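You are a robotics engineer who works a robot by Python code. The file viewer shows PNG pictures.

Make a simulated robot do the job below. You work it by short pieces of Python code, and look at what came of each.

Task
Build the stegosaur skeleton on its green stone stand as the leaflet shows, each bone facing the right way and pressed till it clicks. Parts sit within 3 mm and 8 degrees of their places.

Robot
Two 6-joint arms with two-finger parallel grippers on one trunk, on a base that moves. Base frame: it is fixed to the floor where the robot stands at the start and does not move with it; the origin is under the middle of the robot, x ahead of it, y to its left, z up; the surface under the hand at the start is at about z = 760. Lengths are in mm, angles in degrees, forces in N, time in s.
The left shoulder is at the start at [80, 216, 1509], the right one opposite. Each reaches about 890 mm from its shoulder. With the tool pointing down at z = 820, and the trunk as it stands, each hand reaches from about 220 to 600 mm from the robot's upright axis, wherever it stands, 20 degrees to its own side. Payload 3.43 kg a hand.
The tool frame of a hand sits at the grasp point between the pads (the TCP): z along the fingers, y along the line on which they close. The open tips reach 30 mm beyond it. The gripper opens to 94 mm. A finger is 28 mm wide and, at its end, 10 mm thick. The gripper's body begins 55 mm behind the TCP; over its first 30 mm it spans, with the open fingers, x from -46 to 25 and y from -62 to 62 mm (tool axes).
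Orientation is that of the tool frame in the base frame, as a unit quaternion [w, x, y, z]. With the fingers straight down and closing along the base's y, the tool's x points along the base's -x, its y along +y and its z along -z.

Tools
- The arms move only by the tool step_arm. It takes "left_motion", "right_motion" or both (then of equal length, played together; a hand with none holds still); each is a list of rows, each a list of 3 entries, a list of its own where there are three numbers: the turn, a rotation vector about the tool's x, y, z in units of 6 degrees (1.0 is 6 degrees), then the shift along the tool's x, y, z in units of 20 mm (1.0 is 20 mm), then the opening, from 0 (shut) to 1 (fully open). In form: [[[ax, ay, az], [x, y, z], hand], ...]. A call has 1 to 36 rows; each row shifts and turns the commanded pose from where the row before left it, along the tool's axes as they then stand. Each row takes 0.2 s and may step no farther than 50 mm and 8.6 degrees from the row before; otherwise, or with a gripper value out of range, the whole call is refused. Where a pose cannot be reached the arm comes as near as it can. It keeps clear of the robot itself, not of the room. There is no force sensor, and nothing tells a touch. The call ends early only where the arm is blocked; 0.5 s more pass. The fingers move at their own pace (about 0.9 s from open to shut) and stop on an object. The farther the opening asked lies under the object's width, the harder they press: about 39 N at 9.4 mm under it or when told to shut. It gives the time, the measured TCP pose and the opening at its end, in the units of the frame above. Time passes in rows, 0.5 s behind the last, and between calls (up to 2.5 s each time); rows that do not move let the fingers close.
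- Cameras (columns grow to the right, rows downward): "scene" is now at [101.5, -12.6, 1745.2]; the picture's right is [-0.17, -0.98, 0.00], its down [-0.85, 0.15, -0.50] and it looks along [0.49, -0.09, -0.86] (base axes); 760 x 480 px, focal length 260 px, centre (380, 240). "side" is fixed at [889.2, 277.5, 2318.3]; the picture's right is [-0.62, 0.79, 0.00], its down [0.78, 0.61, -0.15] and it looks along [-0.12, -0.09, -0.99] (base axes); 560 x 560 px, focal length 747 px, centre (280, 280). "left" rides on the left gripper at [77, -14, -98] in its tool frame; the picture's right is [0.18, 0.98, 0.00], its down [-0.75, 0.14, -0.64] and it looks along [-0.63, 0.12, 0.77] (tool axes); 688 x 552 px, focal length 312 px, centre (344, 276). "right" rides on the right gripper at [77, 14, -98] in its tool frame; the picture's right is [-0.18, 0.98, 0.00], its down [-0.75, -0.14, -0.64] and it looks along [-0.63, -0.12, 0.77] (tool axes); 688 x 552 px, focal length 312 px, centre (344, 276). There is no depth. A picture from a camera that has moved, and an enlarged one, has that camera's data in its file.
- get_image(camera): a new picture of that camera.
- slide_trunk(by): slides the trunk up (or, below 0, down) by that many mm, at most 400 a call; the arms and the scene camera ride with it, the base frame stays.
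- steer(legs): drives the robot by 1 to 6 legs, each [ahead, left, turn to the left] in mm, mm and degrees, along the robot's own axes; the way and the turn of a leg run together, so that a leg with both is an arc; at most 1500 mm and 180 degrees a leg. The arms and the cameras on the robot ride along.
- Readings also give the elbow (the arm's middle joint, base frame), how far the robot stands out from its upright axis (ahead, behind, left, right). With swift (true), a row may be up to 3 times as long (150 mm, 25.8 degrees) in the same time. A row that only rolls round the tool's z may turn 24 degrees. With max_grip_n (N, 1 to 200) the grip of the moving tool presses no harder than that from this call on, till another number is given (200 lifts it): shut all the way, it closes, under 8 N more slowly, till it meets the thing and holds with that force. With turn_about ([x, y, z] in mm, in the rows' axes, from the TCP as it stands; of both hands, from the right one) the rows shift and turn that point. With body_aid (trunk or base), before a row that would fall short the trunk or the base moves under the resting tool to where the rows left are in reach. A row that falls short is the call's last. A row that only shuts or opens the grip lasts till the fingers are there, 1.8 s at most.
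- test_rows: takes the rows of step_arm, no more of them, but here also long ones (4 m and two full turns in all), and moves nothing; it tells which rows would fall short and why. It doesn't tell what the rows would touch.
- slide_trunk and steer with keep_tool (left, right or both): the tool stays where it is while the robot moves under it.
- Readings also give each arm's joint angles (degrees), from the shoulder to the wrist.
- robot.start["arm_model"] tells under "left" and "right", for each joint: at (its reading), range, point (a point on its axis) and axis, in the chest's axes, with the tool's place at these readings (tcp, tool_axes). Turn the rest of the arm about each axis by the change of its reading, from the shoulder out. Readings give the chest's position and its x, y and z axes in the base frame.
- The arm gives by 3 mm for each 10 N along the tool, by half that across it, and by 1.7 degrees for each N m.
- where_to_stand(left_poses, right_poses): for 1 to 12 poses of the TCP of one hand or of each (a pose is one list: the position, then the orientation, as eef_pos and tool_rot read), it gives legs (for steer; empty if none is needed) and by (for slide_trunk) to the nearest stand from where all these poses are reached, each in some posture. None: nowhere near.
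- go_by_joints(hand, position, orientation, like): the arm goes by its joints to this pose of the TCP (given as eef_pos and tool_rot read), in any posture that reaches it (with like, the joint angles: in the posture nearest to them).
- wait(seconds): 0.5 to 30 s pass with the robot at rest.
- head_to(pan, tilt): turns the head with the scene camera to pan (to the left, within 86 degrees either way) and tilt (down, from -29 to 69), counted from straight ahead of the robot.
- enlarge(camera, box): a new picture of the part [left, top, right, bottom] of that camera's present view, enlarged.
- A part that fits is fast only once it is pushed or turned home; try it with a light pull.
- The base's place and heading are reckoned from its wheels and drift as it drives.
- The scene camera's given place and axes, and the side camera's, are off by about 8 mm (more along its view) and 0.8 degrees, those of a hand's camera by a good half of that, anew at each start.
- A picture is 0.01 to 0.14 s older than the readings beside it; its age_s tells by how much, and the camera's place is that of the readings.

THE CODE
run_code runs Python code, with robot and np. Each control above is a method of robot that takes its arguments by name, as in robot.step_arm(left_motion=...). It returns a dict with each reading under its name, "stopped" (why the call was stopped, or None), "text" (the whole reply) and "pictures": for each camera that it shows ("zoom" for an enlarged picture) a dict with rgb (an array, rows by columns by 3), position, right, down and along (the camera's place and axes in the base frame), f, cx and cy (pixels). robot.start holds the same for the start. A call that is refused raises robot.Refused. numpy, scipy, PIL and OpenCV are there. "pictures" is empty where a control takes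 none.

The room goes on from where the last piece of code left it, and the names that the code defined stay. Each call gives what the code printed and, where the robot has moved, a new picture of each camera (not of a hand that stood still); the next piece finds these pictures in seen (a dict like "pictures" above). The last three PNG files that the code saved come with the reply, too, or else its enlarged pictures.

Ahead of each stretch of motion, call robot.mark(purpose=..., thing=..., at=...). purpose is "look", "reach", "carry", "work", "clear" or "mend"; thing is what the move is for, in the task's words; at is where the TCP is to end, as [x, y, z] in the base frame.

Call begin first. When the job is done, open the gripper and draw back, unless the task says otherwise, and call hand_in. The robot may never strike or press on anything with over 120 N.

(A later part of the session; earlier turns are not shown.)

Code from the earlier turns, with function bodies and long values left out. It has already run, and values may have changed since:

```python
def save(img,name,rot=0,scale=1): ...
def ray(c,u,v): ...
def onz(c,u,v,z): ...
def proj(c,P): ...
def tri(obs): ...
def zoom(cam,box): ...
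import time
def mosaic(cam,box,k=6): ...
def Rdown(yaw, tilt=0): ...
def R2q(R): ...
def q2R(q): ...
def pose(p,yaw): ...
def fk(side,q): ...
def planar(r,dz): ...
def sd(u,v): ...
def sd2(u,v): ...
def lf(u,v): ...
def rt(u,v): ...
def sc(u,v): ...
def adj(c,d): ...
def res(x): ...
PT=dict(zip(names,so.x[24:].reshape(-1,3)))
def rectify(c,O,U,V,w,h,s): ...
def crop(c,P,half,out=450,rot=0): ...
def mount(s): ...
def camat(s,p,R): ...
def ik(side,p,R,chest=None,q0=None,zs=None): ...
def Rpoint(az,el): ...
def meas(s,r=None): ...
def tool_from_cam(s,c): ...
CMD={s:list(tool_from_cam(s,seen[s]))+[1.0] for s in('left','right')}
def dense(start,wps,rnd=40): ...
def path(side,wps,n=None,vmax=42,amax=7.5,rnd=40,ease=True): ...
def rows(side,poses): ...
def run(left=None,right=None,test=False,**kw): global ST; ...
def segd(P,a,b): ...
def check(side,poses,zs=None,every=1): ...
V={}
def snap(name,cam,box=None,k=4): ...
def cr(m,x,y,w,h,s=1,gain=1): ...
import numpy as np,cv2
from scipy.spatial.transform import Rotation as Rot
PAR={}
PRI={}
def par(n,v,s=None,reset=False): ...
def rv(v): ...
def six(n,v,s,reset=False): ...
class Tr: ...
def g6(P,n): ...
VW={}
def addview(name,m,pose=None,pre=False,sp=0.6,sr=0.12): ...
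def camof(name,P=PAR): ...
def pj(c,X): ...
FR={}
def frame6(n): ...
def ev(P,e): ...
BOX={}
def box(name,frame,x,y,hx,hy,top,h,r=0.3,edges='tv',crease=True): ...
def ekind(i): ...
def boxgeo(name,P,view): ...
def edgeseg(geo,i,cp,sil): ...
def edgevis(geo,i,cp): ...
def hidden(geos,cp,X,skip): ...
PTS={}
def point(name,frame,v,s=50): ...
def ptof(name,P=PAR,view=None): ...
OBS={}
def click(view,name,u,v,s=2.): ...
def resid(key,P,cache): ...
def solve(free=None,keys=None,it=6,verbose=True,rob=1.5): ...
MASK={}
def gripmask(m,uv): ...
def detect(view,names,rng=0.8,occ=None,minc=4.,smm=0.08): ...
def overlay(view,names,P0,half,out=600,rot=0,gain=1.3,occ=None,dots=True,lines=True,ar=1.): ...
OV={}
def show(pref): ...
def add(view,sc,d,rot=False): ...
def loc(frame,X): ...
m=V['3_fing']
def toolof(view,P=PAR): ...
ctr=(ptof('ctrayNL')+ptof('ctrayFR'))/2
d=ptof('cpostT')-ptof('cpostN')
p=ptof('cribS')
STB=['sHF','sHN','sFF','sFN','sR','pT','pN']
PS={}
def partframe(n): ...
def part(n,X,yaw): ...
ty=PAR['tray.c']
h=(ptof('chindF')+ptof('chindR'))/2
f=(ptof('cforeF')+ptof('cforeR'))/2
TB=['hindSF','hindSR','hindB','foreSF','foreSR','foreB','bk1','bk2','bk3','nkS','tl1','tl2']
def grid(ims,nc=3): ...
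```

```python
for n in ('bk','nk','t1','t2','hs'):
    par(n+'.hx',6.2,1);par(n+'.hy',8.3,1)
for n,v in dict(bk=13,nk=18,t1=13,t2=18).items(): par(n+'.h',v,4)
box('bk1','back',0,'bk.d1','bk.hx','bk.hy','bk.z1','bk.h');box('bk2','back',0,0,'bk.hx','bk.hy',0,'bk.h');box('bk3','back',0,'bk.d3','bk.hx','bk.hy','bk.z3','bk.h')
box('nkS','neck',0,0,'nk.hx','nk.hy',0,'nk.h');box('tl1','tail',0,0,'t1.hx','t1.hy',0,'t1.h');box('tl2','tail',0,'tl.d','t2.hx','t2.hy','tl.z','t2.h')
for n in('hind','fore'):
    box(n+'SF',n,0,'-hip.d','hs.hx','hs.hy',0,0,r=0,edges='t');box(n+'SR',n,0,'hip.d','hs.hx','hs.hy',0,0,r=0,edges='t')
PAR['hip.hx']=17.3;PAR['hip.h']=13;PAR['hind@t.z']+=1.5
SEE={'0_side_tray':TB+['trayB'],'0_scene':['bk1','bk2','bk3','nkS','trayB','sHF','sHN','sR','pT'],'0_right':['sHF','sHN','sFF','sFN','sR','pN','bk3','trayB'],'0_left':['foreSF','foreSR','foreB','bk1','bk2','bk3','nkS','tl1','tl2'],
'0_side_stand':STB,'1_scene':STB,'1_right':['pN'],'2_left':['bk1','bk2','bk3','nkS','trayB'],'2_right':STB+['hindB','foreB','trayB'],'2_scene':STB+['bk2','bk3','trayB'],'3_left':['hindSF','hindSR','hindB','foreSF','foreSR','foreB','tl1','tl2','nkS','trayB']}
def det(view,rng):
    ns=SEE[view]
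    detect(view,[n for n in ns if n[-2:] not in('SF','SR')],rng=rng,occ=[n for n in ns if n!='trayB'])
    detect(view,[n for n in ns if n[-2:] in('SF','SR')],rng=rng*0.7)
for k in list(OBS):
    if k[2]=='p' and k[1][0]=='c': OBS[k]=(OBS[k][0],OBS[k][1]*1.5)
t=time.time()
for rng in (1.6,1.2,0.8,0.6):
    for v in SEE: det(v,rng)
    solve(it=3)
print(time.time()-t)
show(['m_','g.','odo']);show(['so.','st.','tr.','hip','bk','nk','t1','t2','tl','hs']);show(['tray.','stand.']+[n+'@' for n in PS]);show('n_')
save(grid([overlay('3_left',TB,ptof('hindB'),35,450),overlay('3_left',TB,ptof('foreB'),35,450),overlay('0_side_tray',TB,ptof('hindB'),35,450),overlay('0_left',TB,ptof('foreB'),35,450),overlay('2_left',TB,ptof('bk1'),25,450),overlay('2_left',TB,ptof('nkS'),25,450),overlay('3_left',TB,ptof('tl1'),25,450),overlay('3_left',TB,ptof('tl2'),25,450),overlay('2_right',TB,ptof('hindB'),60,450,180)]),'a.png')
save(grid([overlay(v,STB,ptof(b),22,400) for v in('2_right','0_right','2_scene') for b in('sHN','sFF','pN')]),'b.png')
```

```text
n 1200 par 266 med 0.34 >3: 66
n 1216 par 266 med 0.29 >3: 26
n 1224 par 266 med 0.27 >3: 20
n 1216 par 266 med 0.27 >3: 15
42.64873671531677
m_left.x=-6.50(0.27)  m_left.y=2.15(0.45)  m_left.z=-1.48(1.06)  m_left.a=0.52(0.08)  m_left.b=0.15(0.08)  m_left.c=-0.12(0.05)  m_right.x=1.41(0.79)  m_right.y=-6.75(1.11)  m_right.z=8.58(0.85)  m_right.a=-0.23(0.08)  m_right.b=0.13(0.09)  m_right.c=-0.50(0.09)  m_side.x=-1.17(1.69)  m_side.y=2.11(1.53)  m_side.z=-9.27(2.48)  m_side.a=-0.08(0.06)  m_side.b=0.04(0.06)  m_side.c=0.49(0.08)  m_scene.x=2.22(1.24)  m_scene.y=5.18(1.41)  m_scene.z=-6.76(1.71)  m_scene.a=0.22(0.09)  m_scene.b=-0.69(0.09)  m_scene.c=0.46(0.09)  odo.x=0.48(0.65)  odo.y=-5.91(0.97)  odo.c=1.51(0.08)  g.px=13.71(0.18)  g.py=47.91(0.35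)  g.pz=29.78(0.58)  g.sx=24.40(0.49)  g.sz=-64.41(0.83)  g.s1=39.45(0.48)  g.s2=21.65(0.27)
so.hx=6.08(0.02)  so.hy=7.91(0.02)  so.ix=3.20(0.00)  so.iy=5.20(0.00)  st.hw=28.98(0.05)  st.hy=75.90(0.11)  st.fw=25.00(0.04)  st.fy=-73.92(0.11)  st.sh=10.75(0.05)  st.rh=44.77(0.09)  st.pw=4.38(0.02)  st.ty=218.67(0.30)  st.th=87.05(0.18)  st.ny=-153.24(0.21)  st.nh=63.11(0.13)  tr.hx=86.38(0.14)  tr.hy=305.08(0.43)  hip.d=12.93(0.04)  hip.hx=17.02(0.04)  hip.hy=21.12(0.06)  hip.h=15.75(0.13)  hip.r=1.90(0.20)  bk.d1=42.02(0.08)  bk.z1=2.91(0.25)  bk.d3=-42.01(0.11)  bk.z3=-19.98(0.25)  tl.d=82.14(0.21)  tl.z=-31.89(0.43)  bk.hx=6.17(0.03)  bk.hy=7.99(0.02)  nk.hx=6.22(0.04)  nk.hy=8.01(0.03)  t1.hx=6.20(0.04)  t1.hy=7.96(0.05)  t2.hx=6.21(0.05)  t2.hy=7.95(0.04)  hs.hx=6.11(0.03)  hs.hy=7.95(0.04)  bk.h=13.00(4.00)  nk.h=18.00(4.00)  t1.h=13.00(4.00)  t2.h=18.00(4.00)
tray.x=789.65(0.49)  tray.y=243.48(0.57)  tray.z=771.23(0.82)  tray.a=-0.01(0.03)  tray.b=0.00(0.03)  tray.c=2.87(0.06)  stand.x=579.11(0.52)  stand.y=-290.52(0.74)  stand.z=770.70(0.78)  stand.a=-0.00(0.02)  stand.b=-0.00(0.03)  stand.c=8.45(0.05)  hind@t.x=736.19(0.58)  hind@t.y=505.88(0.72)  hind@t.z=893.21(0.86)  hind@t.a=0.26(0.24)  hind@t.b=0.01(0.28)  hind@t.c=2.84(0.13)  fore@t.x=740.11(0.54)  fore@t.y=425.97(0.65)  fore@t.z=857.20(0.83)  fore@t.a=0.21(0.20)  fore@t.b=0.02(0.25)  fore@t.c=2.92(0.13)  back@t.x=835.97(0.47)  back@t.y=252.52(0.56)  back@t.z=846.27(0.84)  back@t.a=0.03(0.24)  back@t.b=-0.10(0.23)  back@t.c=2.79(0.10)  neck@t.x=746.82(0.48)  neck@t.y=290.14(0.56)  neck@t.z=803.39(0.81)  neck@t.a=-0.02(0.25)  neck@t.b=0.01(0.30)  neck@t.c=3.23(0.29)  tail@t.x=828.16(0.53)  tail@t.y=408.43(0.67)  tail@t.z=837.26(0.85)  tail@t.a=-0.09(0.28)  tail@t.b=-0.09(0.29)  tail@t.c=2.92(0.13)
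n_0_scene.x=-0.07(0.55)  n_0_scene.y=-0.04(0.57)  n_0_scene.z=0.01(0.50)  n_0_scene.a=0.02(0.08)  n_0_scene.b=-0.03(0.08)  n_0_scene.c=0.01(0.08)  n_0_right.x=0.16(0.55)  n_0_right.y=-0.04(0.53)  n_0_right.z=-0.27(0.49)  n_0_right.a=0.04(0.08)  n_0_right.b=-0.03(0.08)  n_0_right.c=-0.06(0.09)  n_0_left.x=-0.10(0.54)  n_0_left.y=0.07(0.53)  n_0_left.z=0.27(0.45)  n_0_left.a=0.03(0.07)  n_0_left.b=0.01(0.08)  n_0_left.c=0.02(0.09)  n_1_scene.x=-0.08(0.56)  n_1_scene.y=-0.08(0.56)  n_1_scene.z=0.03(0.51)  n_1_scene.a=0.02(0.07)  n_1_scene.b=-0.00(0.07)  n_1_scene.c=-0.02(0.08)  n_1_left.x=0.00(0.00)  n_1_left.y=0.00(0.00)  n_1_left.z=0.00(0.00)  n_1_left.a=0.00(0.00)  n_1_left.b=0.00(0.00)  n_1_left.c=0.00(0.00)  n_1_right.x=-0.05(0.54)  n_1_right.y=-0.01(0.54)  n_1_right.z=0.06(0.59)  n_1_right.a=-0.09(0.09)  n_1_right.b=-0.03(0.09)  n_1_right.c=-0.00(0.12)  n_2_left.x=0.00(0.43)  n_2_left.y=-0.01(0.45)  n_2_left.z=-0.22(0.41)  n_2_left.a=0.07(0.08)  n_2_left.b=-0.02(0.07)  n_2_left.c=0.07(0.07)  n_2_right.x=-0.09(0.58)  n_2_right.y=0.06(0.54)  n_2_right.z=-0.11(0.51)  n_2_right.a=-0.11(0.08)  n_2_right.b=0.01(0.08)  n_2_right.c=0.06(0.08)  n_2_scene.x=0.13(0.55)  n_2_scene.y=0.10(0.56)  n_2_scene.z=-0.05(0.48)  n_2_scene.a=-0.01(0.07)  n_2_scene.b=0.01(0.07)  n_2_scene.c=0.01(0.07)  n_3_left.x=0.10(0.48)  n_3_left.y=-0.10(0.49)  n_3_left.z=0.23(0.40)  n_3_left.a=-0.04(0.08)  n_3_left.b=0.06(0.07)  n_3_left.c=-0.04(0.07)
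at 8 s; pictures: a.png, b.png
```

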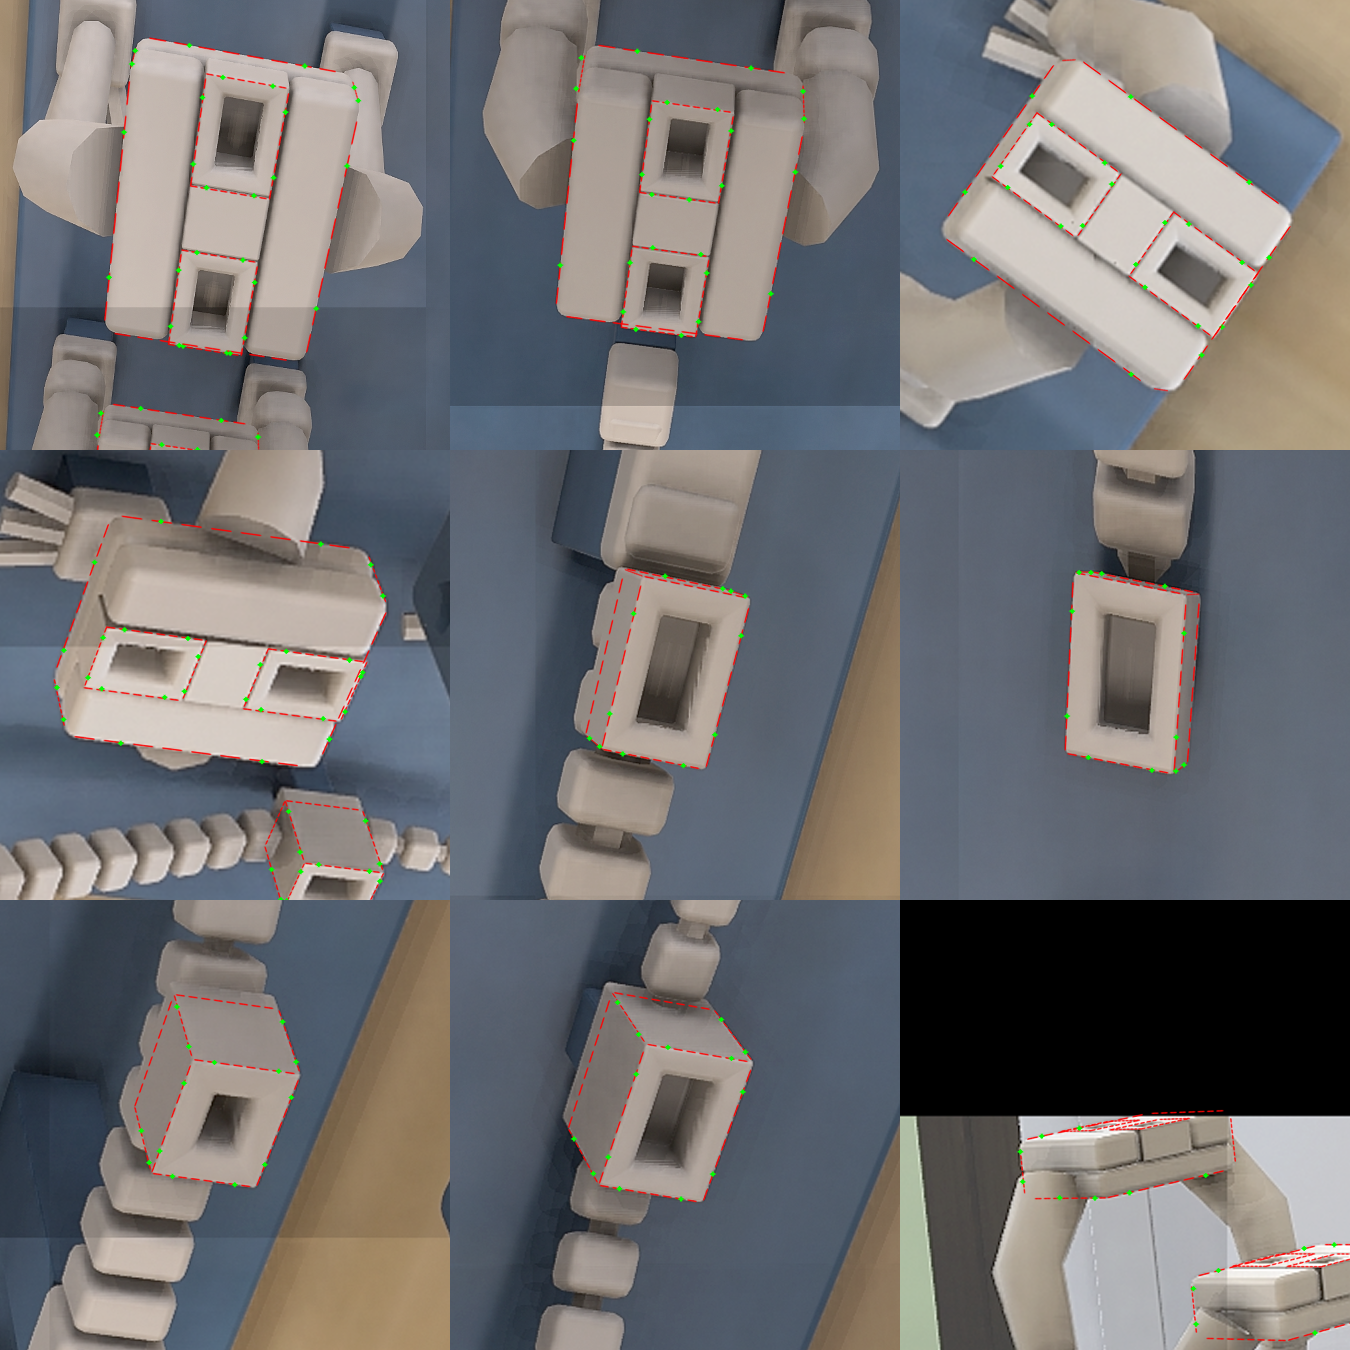

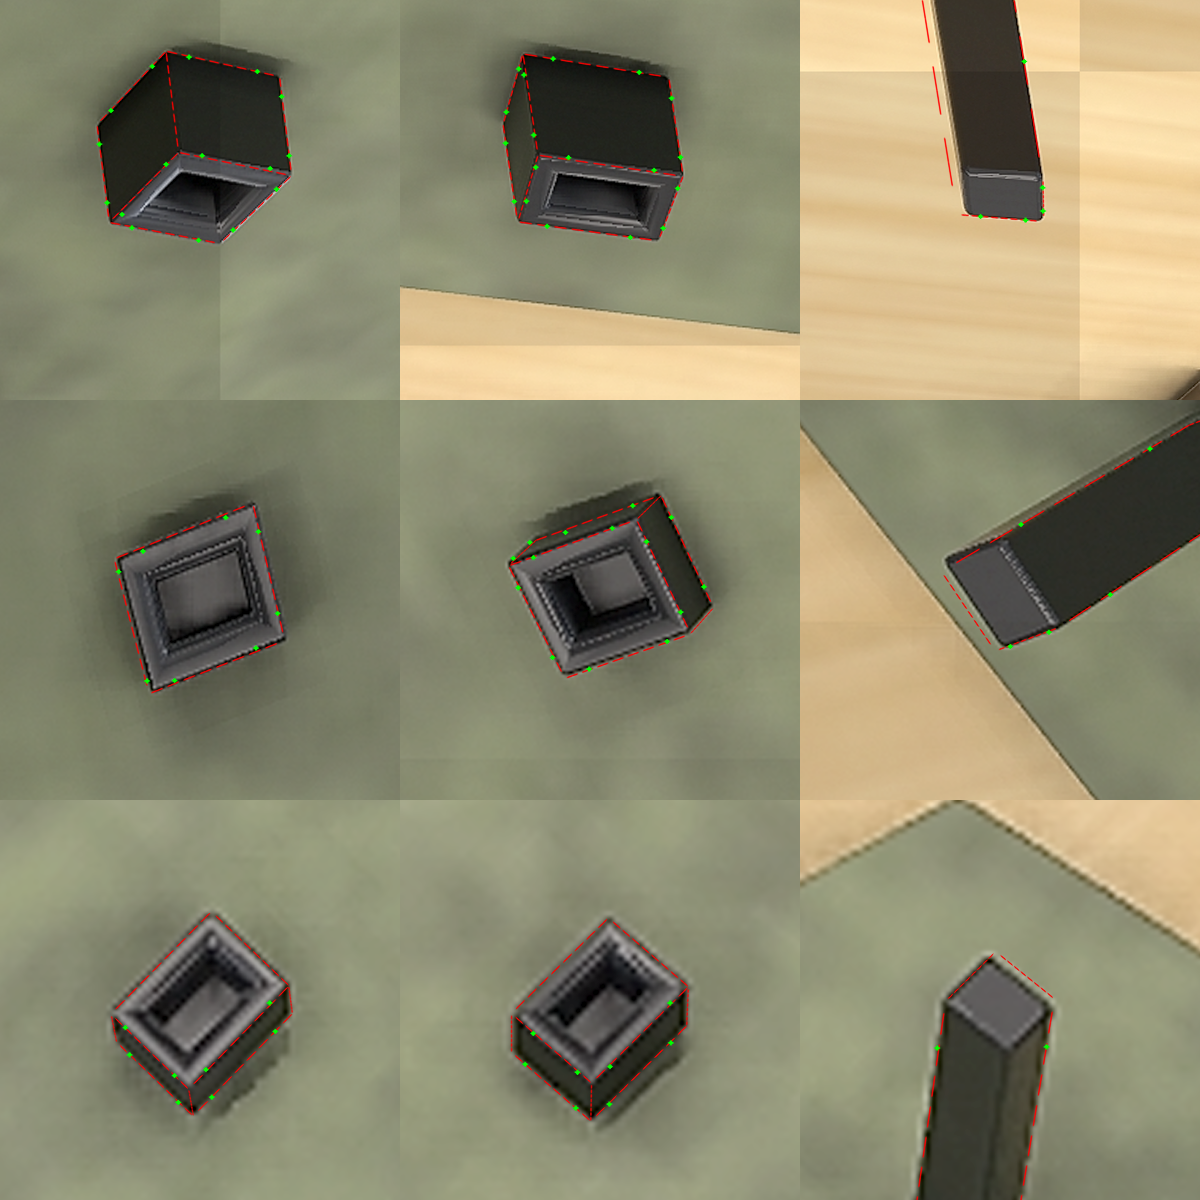

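```python
par('st.pv',3.5,1)
box('pT','stand',0,'st.ty','st.pw','st.pv','st.th','st.th',r=0.5,edges='tvb',crease=False);box('pN','stand',0,'st.ny','st.pw','st.pv','st.nh','st.nh',r=0.5,edges='tvb',crease=False)
def derr(view):
    R,p=toolof(view);s=V[view]['cam'];c=V[view]['cmd'][s]
    return p-c[0],np.degrees(Rot.from_matrix(R@c[1].T).as_rotvec())
for v in('1_left','2_left','3_left'):
    p,R=tool_from_cam('left',V[v]);print(v,derr(v),'| raw',p-V[v]['cmd']['left'][0],np.degrees(Rot.from_matrix(R@V[v]['cmd']['left'][1].T).as_rotvec()))
# holders for the legs, in the parts' own tray frames
FR['hind0']=frame6('hind@t');FR['fore0']=frame6('fore@t')
par('hi.py',0,8);par('hi.pz',-111.5,2);par('fo.py',0,8);par('fo.pz',-75.5,2)
box('hoHN','hind0','-st.hw','hi.py','so.hx','so.hy','hi.pz','st.sh',edges='tvb');box('hoHF','hind0','st.hw','hi.py','so.hx','so.hy','hi.pz','st.sh',edges='tvb')
box('hoFN','fore0','-st.fw','fo.py','so.hx','so.hy','fo.pz','st.sh',edges='tvb');box('hoFF','fore0','st.fw','fo.py','so.hx','so.hy','fo.pz','st.sh',edges='tvb')
HB=['hoHN','hoHF','hoFN','hoFF']
save(grid([overlay('3_left',HB,ptof('hoHN'),25,450),overlay('3_left',HB,ptof('hoHF'),25,450),overlay('3_left',HB,ptof('hoFN'),25,450),overlay('0_left',HB,ptof('hoFN'),25,450,180),overlay('2_right',HB,ptof('hoHN'),35,450,180),overlay('2_right',HB,ptof('hoFN'),35,450,180)]),'a.png')
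```

```text
1_left (array([0., 0., 0.]), array([0., 0., 0.])) | raw [0. 0. 0.] [0. 0. 0.]
2_left (array([-0.11, -0.08,  0.99]), array([-0.28,  0.25,  0.2 ])) | raw [-0.23 -0.21  1.3 ] [-0.35  0.26  0.13]
3_left (array([-1.16, -0.69, -0.19]), array([-0.24,  0.15,  0.27])) | raw [-1.11 -0.5  -0.46] [-0.2   0.09  0.31]
at 8 s; pictures: a.png
```

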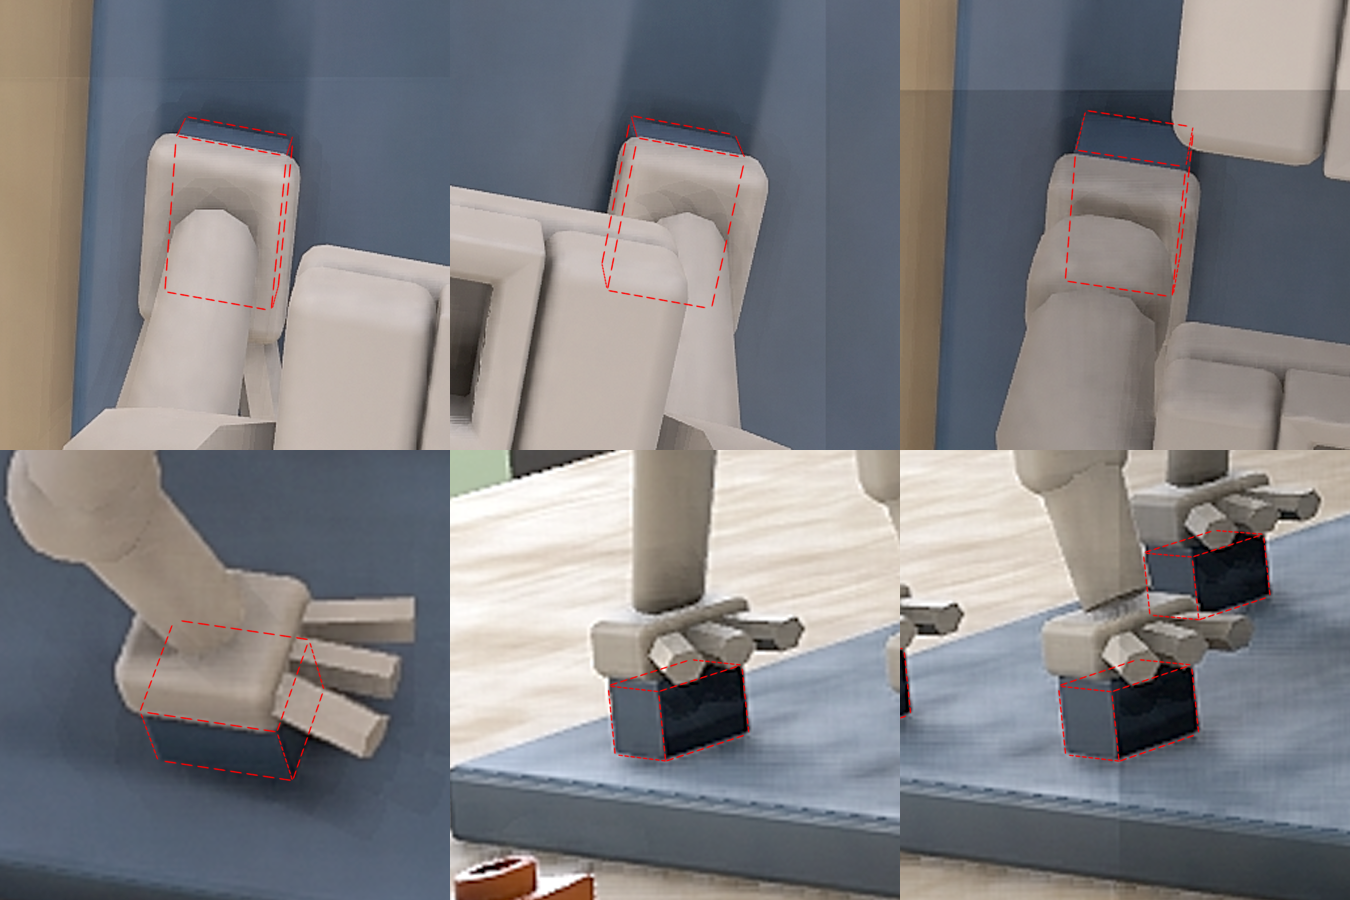

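```python
par('ft.hx',7.3,1);par('ft.hy',10,1.5);par('ft.y',-1,2);par('ft.h',8,2);par('ft.r',1.5,0.6)
for n,w,z in(('hind','st.hw','hi.pz'),('fore','st.fw','fo.pz')):
    for s,sg in(('N','-'),('F','')):
        box(n+'Ft'+s,n,sg+w,'ft.y','ft.hx','ft.hy',(lambda z:lambda P:P[z]+P['ft.h'])(z),'ft.h',r='ft.r',edges='tvb',crease=False)
for n in HB: BOX[n]['edges']='vb'
PRI['hi.py']=(0,0.3);PRI['fo.py']=(0,0.3)
SEE['3_left']+=HB+['hindFtN','hindFtF','foreFtN','foreFtF'];SEE['0_left']+=['hoFN','hoFF','foreFtN'];SEE['2_right']+=['hoHN','hoFN','hoFF','hindFtN','foreFtN']
for rng in (1.2,0.7):
    for v in SEE: det(v,rng)
    solve(it=3)
show(['m_left','ft.','hi.','fo.','st.','hind@','fore@','stand.'])
ERR=[np.zeros(3),np.zeros(3)]
def seterr(view):
    ERR[0],ERR[1]=derr(view);print('err',ERR)
def want(p,R,o,*a): return (np.array(p,float)-ERR[0],rv(-ERR[1])@R,o,*a)
seterr('3_left')
R_,t_=FR['hind'](PAR,None)
G=t_+np.array([0,0,20.]);Rg=Rdown(90+PAR['tray.c'])
pl=path('left',[want(G+[0,0,35],Rg,0.62,15),want(G,Rg,0.6)],vmax=22)
print(check('left',pl))
robot.mark(purpose='reach',thing='hind legs',at=G.tolist())
r=run(pl)
snap('4_left','left',[190,30,520,340],4);addview('4_left',V['4_left'])
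HBX=['hindSF','hindSR','hindB','hindFtN','hindFtF','hoHN','hoHF']
save(overlay('4_left',HBX+['foreB'],ptof('hindB')-[0,0,20],70,1000),'a.png')
```

```text
n 1288 par 276 med 0.24 >3: 24
n 1316 par 276 med 0.27 >3: 15
m_left.x=-6.44(0.27)  m_left.y=2.16(0.44)  m_left.z=-1.47(1.06)  m_left.a=0.51(0.08)  m_left.b=0.12(0.08)  m_left.c=-0.10(0.05)  stand.x=578.57(0.52)  stand.y=-290.72(0.73)  stand.z=770.96(0.78)  stand.a=0.00(0.02)  stand.b=-0.01(0.03)  stand.c=8.36(0.05)  st.hw=29.03(0.04)  st.hy=76.04(0.11)  st.fw=25.03(0.04)  st.fy=-74.08(0.11)  st.sh=10.78(0.04)  st.rh=44.86(0.09)  st.pw=4.77(0.03)  st.ty=219.04(0.29)  st.th=86.88(0.15)  st.ny=-153.07(0.21)  st.nh=63.13(0.12)  hind@t.x=736.35(0.58)  hind@t.y=505.73(0.71)  hind@t.z=893.64(0.86)  hind@t.a=0.12(0.10)  hind@t.b=-0.03(0.05)  hind@t.c=2.78(0.08)  fore@t.x=740.23(0.53)  fore@t.y=425.83(0.65)  fore@t.z=857.57(0.82)  fore@t.a=-0.01(0.13)  fore@t.b=-0.02(0.06)  fore@t.c=2.84(0.09)  st.pv=3.86(0.03)  hi.py=-0.15(0.18)  hi.pz=-111.22(0.21)  fo.py=0.08(0.17)  fo.pz=-75.13(0.15)  ft.hx=8.02(0.05)  ft.hy=10.10(0.40)  ft.y=-1.46(0.35)  ft.h=9.06(0.18)  ft.r=2.19(0.43)
err [array([-1.04, -0.91, -0.33]), array([-0.25,  0.11,  0.24])]
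[[ 744.6   497.73  979.16   74.38   28.05   64.65  -92.66 -135.28    0.     91.16]
 [ 741.81  501.18  967.47   74.86   28.32   62.1   -90.3  -135.24    0.     87.7 ]
 [ 738.45  505.34  950.46   75.42   28.89   58.08  -86.73 -135.04    0.     83.4 ]
 [ 737.4   506.65  932.72   75.6    29.76   53.39  -82.89 -135.17    0.     80.23]
 [ 737.4   506.65  920.22   75.6    30.56   49.71  -80.02 -135.17    0.     78.8 ]
 [ 737.4   506.65  913.97   75.6    31.05   47.7   -78.5  -135.16    0.     78.41]]
left: cmd [737.4  506.65 913.97] meas-cmd [ 0.6  -0.75  1.53] rot [-0.09 -0.04  0.03] w 57.3 q [75.7, 30.9, 0.0, 48.3, 0.0, -79.0, -135.2]
t 9.9 stopped None chest [214.5, -34.5, 1508.3]
at 10 s; pictures: scene, left, side, a.png
```

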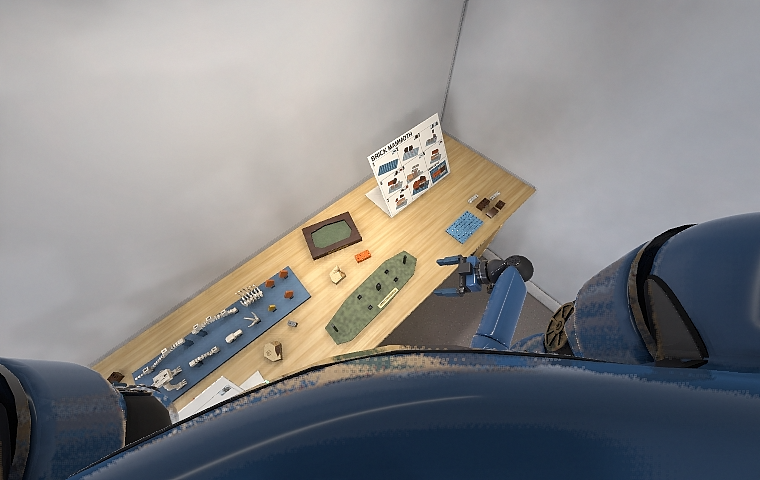

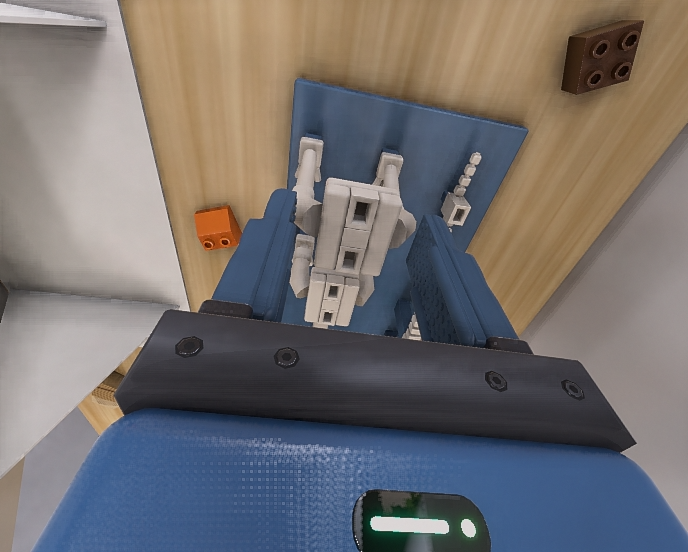

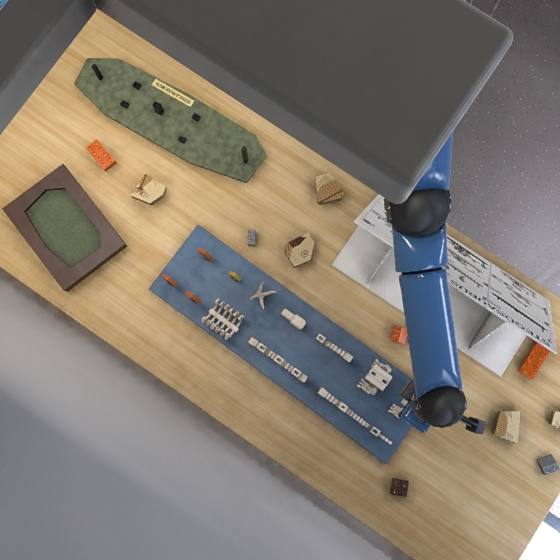

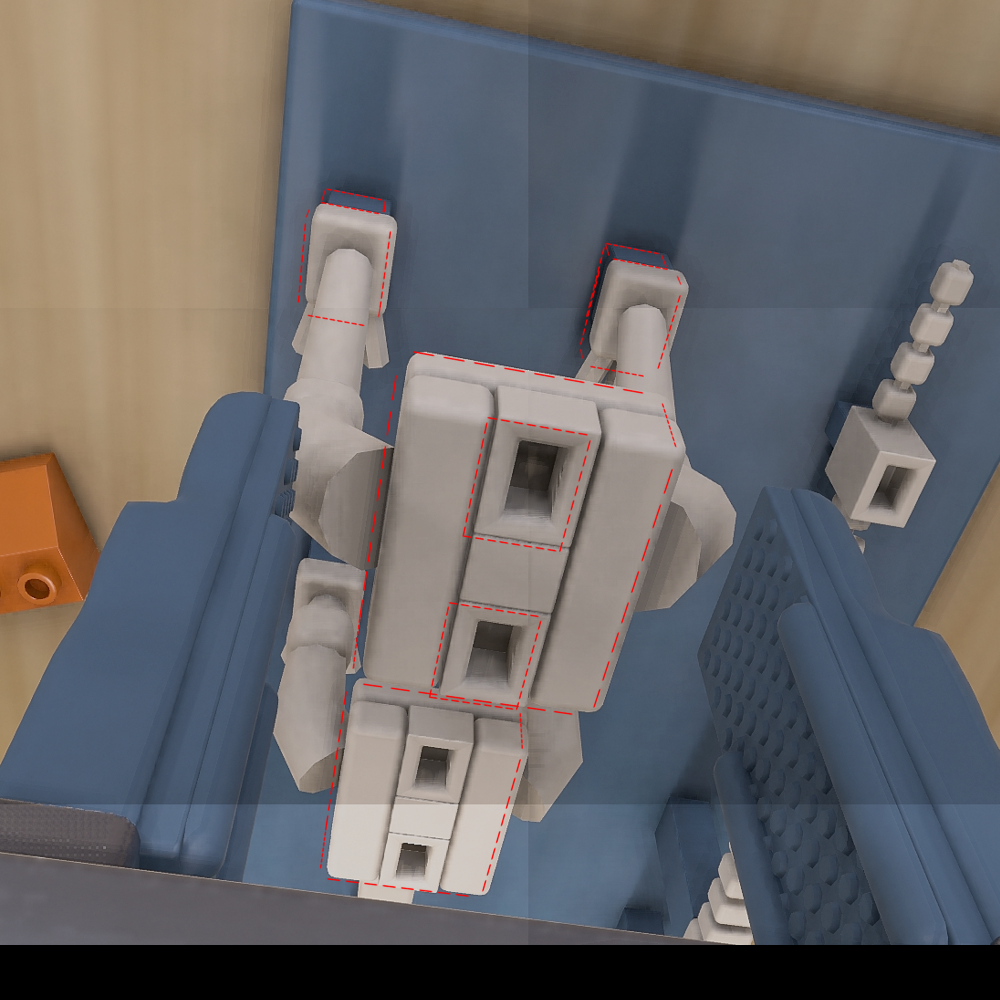

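```python
def fingmask(view):
    m=V[view];s=m['cam']
    if s!='left': return
    w=m['state']['left_gripper_width'];M=np.zeros((552,688),np.uint8)
    cv2.fillPoly(M,[np.array([(165,305),(590,352),(610,385),(640,445),(688,500),(688,552),(0,552),(75,380)],np.int32)],1)
    c=camof(view);Rt,pt=toolof(view)
    for sg in(-1,1):
        for (x,y0,y1,z0,z1) in((14.3,0.3,10.5,0,30.5),(14.5,-1.3,17,-55,8),(15,-1,24,-55,-35)):
            X=np.array([[a,sg*(w/2+b),z] for a in(-x,x) for b in(y0,y1) for z in(z0,z1)])@Rt.T+pt
            q=pj(c,X)/m['k']+[m['x0'],m['y0']]
            cv2.fillConvexPoly(M,cv2.convexHull(np.round(q).astype(np.int32)),1)
    m['mask']=M
def newview(name,cam,box_,k,see,sp=0.7):
    snap(name,cam,box_,k);addview(name,V[name],sp=sp);fingmask(name);SEE[name]=list(see)
def localize(view,rngs=(2.0,1.2,0.7),extra=()):
    for rng in rngs:
        det(view,rng)
        solve(free=lambda n:n.startswith('n_'+VW[view]['pose']+'.') or any(n.startswith(e) for e in extra),keys=[k for k in OBS if k[0]==view],it=4,verbose=rng==rngs[-1])
    show(['n_'+VW[view]['pose']+'.',*extra])
def intool(view,X):
    R,p=toolof(view);return R.T@(np.array(X)-p)
def rel(view,frame):
    R,p=toolof(view);Rf,t=FR[frame](PAR,view)
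    return R.T@(t-p),np.degrees(Rot.from_matrix((R@Rdown(90).T).T@Rf).as_rotvec())
for n in list(PRI):
    if n.startswith('n_') and n[-1] in 'xyz': PRI[n]=(0,0.7)
fingmask('4_left');SEE['4_left']=HBX+['foreB','foreSF','foreSR','tl2','trayB']
localize('4_left')
solve(it=3);det('4_left',0.5);solve(it=3)
show(['m_left','n_4','n_3_l','n_2_l','hind@','g.'])
print(derr('4_left'),rel('4_left','hind'))
save(overlay('4_left',SEE['4_left'],ptof('hindB')-[0,0,20],70,1000),'a.png')
```

```text
n 90 par 6 med 0.35 >3: 2
n_4_left.x=-1.03(0.08)  n_4_left.y=-0.29(0.11)  n_4_left.z=0.37(0.08)  n_4_left.a=0.04(0.03)  n_4_left.b=0.05(0.02)  n_4_left.c=-0.04(0.02)
n 1406 par 282 med 0.27 >3: 13
n 1406 par 282 med 0.27 >3: 13
m_left.x=-6.38(0.26)  m_left.y=2.17(0.44)  m_left.z=-1.39(1.07)  m_left.a=0.53(0.07)  m_left.b=0.10(0.07)  m_left.c=-0.08(0.05)  n_2_left.x=0.07(0.44)  n_2_left.y=0.13(0.46)  n_2_left.z=-0.32(0.41)  n_2_left.a=0.02(0.07)  n_2_left.b=-0.06(0.07)  n_2_left.c=0.04(0.06)  n_3_left.x=0.56(0.43)  n_3_left.y=-0.22(0.44)  n_3_left.z=-0.03(0.37)  n_3_left.a=-0.06(0.07)  n_3_left.b=-0.00(0.06)  n_3_left.c=-0.07(0.06)  g.px=13.71(0.18)  g.py=47.86(0.36)  g.pz=29.71(0.58)  g.sx=24.47(0.48)  g.sz=-64.46(0.83)  g.s1=39.32(0.47)  g.s2=21.58(0.27)  hind@t.x=736.80(0.52)  hind@t.y=505.77(0.67)  hind@t.z=893.47(0.88)  hind@t.a=0.09(0.09)  hind@t.b=-0.05(0.05)  hind@t.c=2.75(0.07)  n_4_left.x=-0.63(0.43)  n_4_left.y=-0.18(0.44)  n_4_left.z=0.26(0.38)  n_4_left.a=0.03(0.07)  n_4_left.b=0.03(0.06)  n_4_left.c=-0.03(0.06)
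(array([-0.35, -0.12,  1.15]), array([-0.13,  0.01, -0.03])) (array([-0.79, -0.33, 21.65]), array([-0.03,  0.07,  0.21]))
at 10 s; pictures: a.png
```

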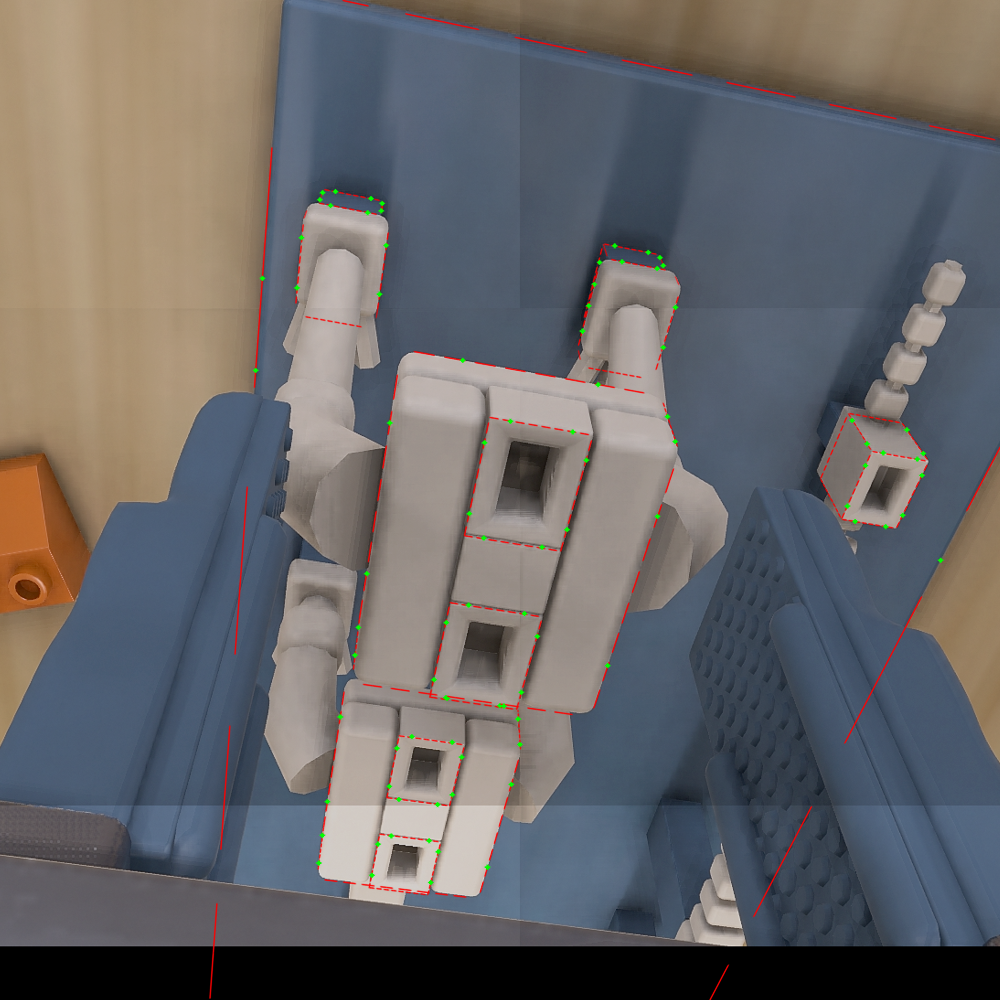

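```python
p,R,o=CMD['left']
p2=p+np.array([-0.3,-0.5,-2.2])
robot.mark(purpose='reach',thing='hind legs',at=p2.tolist())
r=run([(p2,R,0.45),(p2,R,0.0)])
def held(partn,view,like):
    # new pose of the part for this view, starting where it was relative to the tool in view like
    R0,p0=toolof(like);Rf,t=FR[partn](PAR,like);R1,p1=toolof(view)
    Rn=R1@R0.T@Rf;tn=p1+R1@R0.T@(t-p0)
    setstate(partn,view,Rn,tn)
def setstate(partn,view,Rn,tn,s=(3,3,3,2,2,2),name=None):
    yaw=np.degrees(np.arctan2(Rn[1,0]-Rn[0,1],Rn[0,0]+Rn[1,1]));ab=np.degrees(Rot.from_matrix(rv(np.array([0,0,-yaw]))@Rn).as_rotvec())
    name=name or f'{partn}@{view}';six(name,[*tn,ab[0],ab[1],yaw],s,True);PS[partn][view]=name;return name
newview('5_left','left',[190,30,520,340],4,HBX+['foreB','foreSF','foreSR','tl2','trayB'])
nm=setstate('hind','5_left',*FR['hind'](PAR,None))
localize('5_left',extra=[nm])
print(derr('5_left'),rel('5_left','hind'));show('hind@t')
save(overlay('5_left',SEE['5_left'],ptof('hindB')-[0,0,20],70,1000),'a.png')
```

```text
left: cmd [737.1  506.15 911.77] meas-cmd [0.7  0.95 3.03] rot [-0.17 -0.13  0.03] w 50.3 q [75.7, 30.9, 0.0, 48.2, 0.1, -78.8, -135.4]
t 11.2 stopped None chest [215.5, -34.9, 1508.2]
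n 88 par 12 med 0.3 >3: 0
n_5_left.x=0.17(0.20)  n_5_left.y=-0.48(0.34)  n_5_left.z=-0.26(0.16)  n_5_left.a=0.00(0.08)  n_5_left.b=-0.09(0.04)  n_5_left.c=0.09(0.04)  hind@5_left.x=736.35(0.10)  hind@5_left.y=506.22(0.19)  hind@5_left.z=893.63(0.19)  hind@5_left.a=0.05(0.09)  hind@5_left.b=-0.04(0.05)  hind@5_left.c=2.81(0.09)
(array([-0.81,  0.19,  2.9 ]), array([-0.23, -0.12, -0.09])) (array([-0.12, -0.03, 21.05]), array([0.03, 0.2 , 0.33]))
hind@t.x=736.80(0.52)  hind@t.y=505.77(0.67)  hind@t.z=893.47(0.88)  hind@t.a=0.09(0.09)  hind@t.b=-0.05(0.05)  hind@t.c=2.75(0.07)
at 11 s; pictures: scene, left, side, a.png
```

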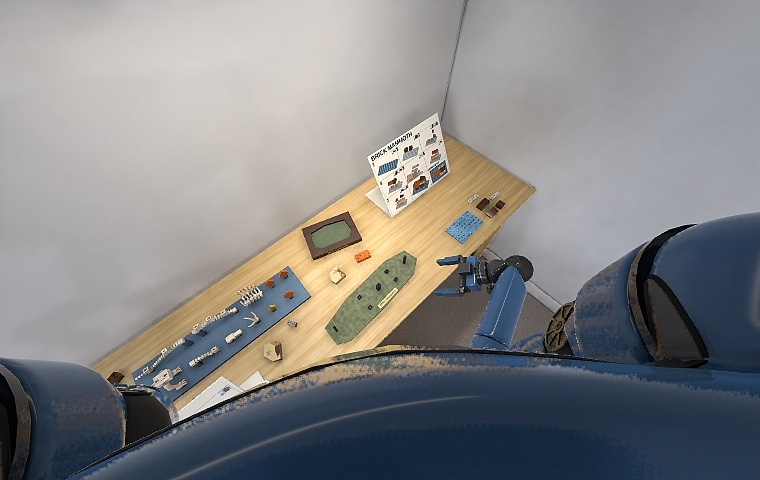

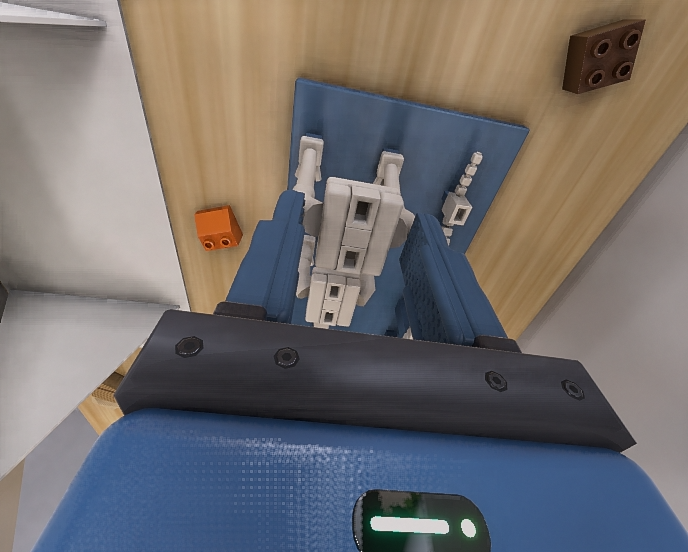

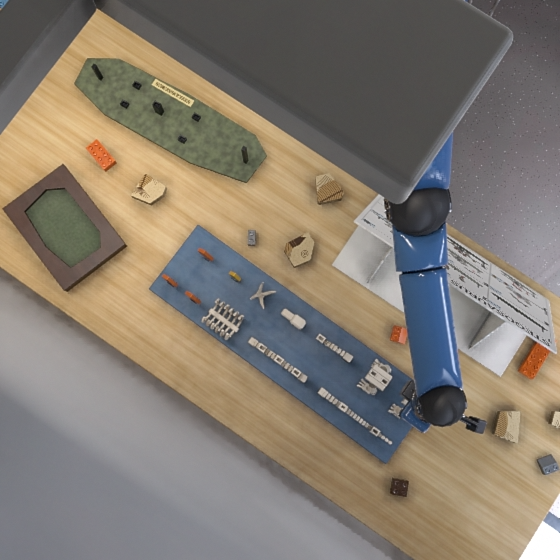

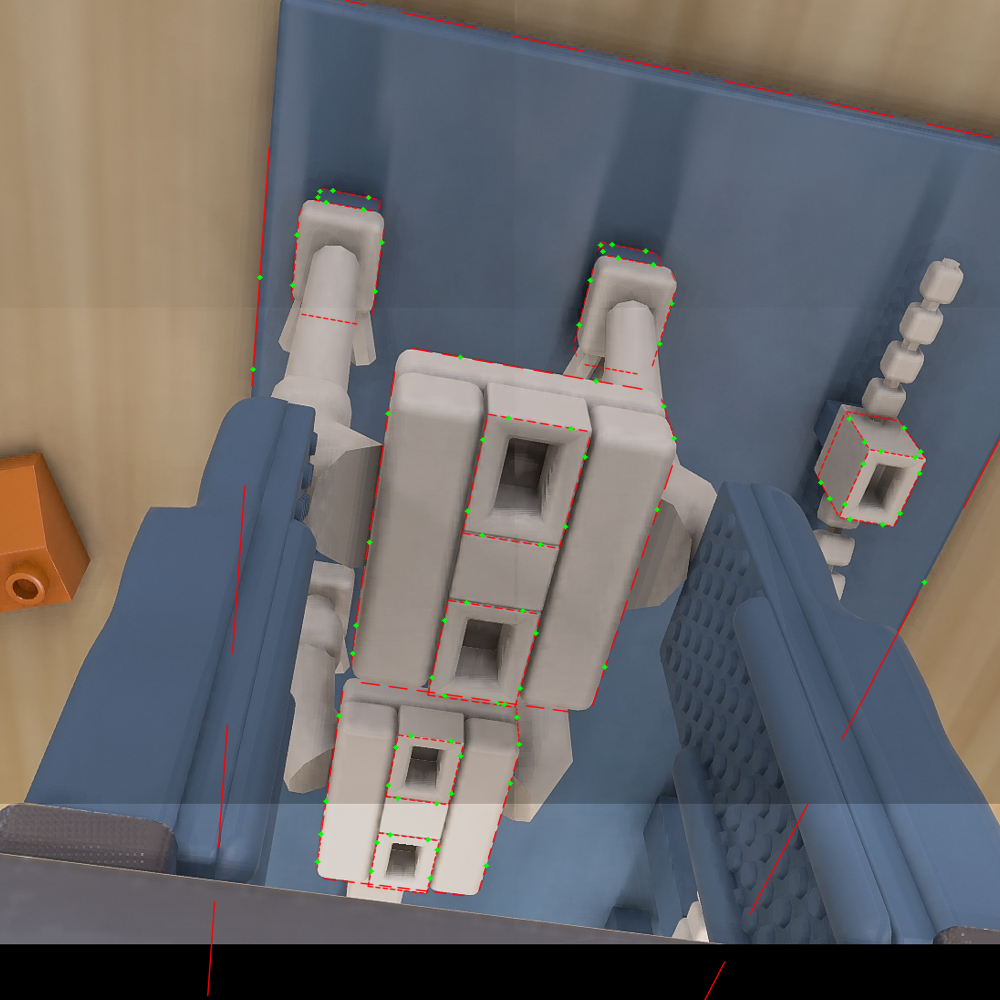

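```python
def pl_(frame,v,view=None):
    R,t=FR[frame](PAR,view);return t+R@np.array(v,float)
def gridlines(view,im,frame,segs,col=(0,255,255)):
    c=camof(view);M=OV[view]
    for a,b in segs:
        q=np.round(((pj(c,np.array([pl_(frame,a,view),pl_(frame,b,view)]))-0.5)@M[:,:2].T+M[:,2])*16).astype(int)
        cv2.line(im,tuple(map(int,q[0])),tuple(map(int,q[1])),col,1,cv2.LINE_AA,4)
    return im
snap('5_right','right',[495,160,560,215],6);addview('5_right',V['5_right'],pose='2_right')
P_=pl_('hind',[-22,0,-10])
ims=[overlay(v,['hindB'],P_,22,600,rot,gain=1.1,dots=False) for v,rot in(('3_left',0),('4_left',0),('0_side_tray',0),('5_right',180))]
OVh={v:OV[v].copy() for v in('3_left','4_left','0_side_tray','5_right')}
save(grid(ims,2),'a.png')
```

```text
at 11 s; pictures: a.png
```

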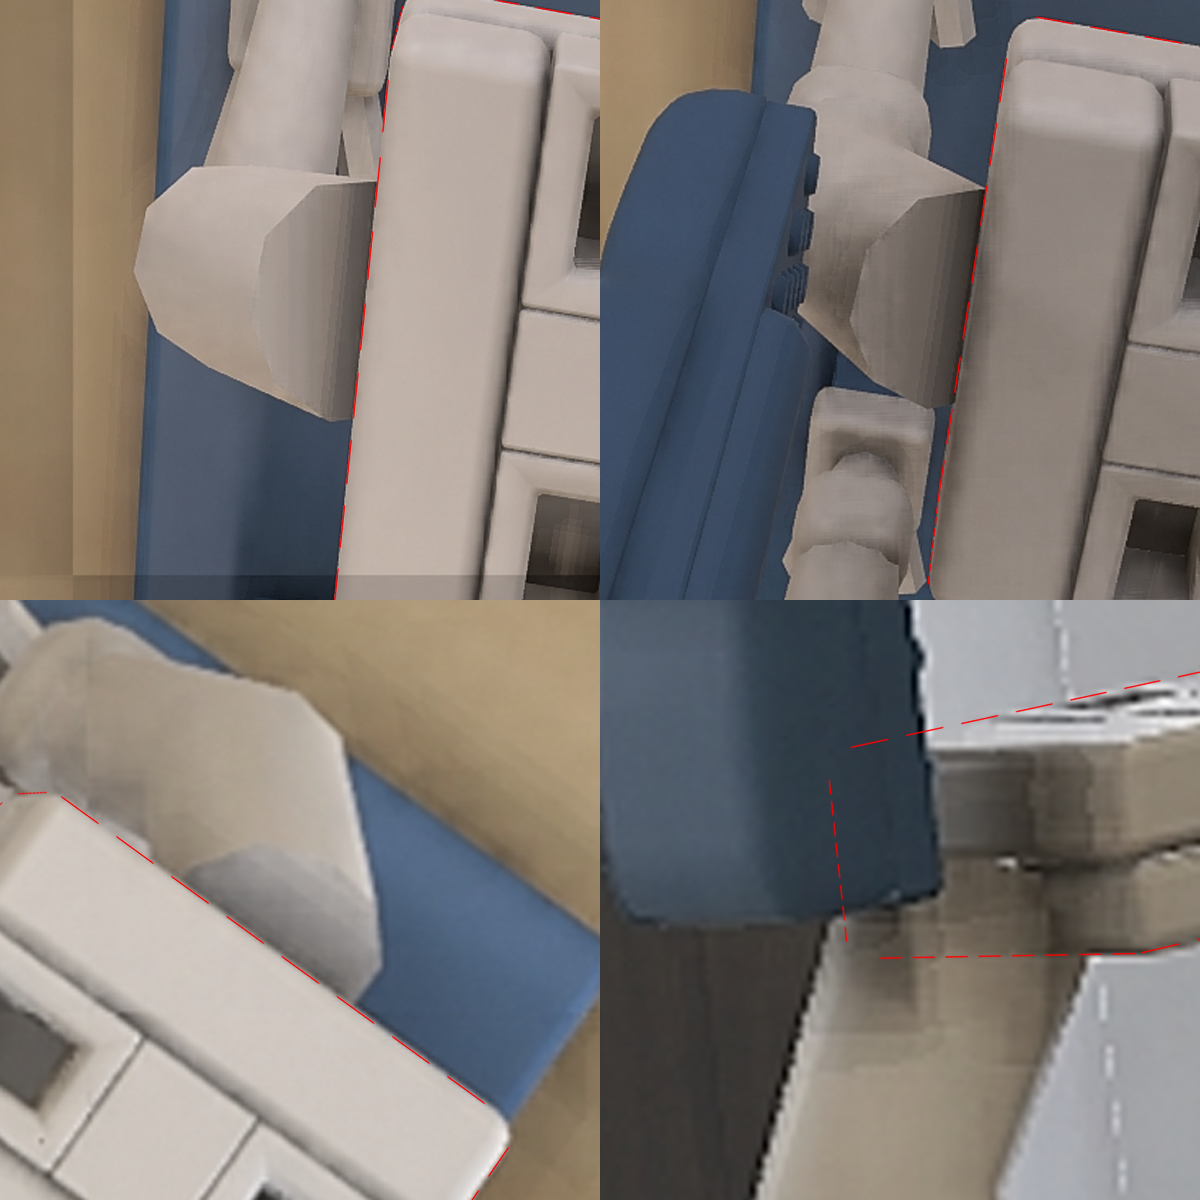

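```python
def unov(M,u,v):
    return np.linalg.solve(M[:,:2],np.array([u,v])-0.5-M[:,2])+0.5
for a,b in (((316,186),(318,199)),((265,238),(263,258)),((259,290),(250,315)),((272,385),(272,380)),((332,421),(335,408))):
    X,e=tri([(camof('3_left'),*unov(OVh['3_left'],*a)),(camof('4_left'),*unov(OVh['4_left'],*b))]);
    q=(pj(camof('0_side_tray'),X)-0.5)@OVh['0_side_tray'][:,:2].T+OVh['0_side_tray'][:,2]
    print(loc('hind',X),np.round(e,2),q)
P_=pl_('fore',[-22,0,-10])
ims=[overlay(v,['foreB'],P_,22,450,rot,gain=1.1,dots=False) for v,rot in(('3_left',0),('4_left',0),('0_side_tray',0),('0_left',180),('2_right',180),('0_scene',0))]
save(grid(ims,3),'a.png')
```

```text
[-21.66   7.76 -11.02] [0.03 0.03] [[381.56 366.52]]
[-24.73   5.07  -6.17] [0.14 0.14] [[387.4  310.29]]
[-24.8    2.63  -2.4 ] [0.35 0.35] [[369.98 289.46]]
[-23.28  -5.54  -7.38] [0.06 0.06] [[253.61 239.93]]
[-18.54  -7.78  -8.36] [0.22 0.22] [[189.2 274.5]]
at 11 s; pictures: a.png
```

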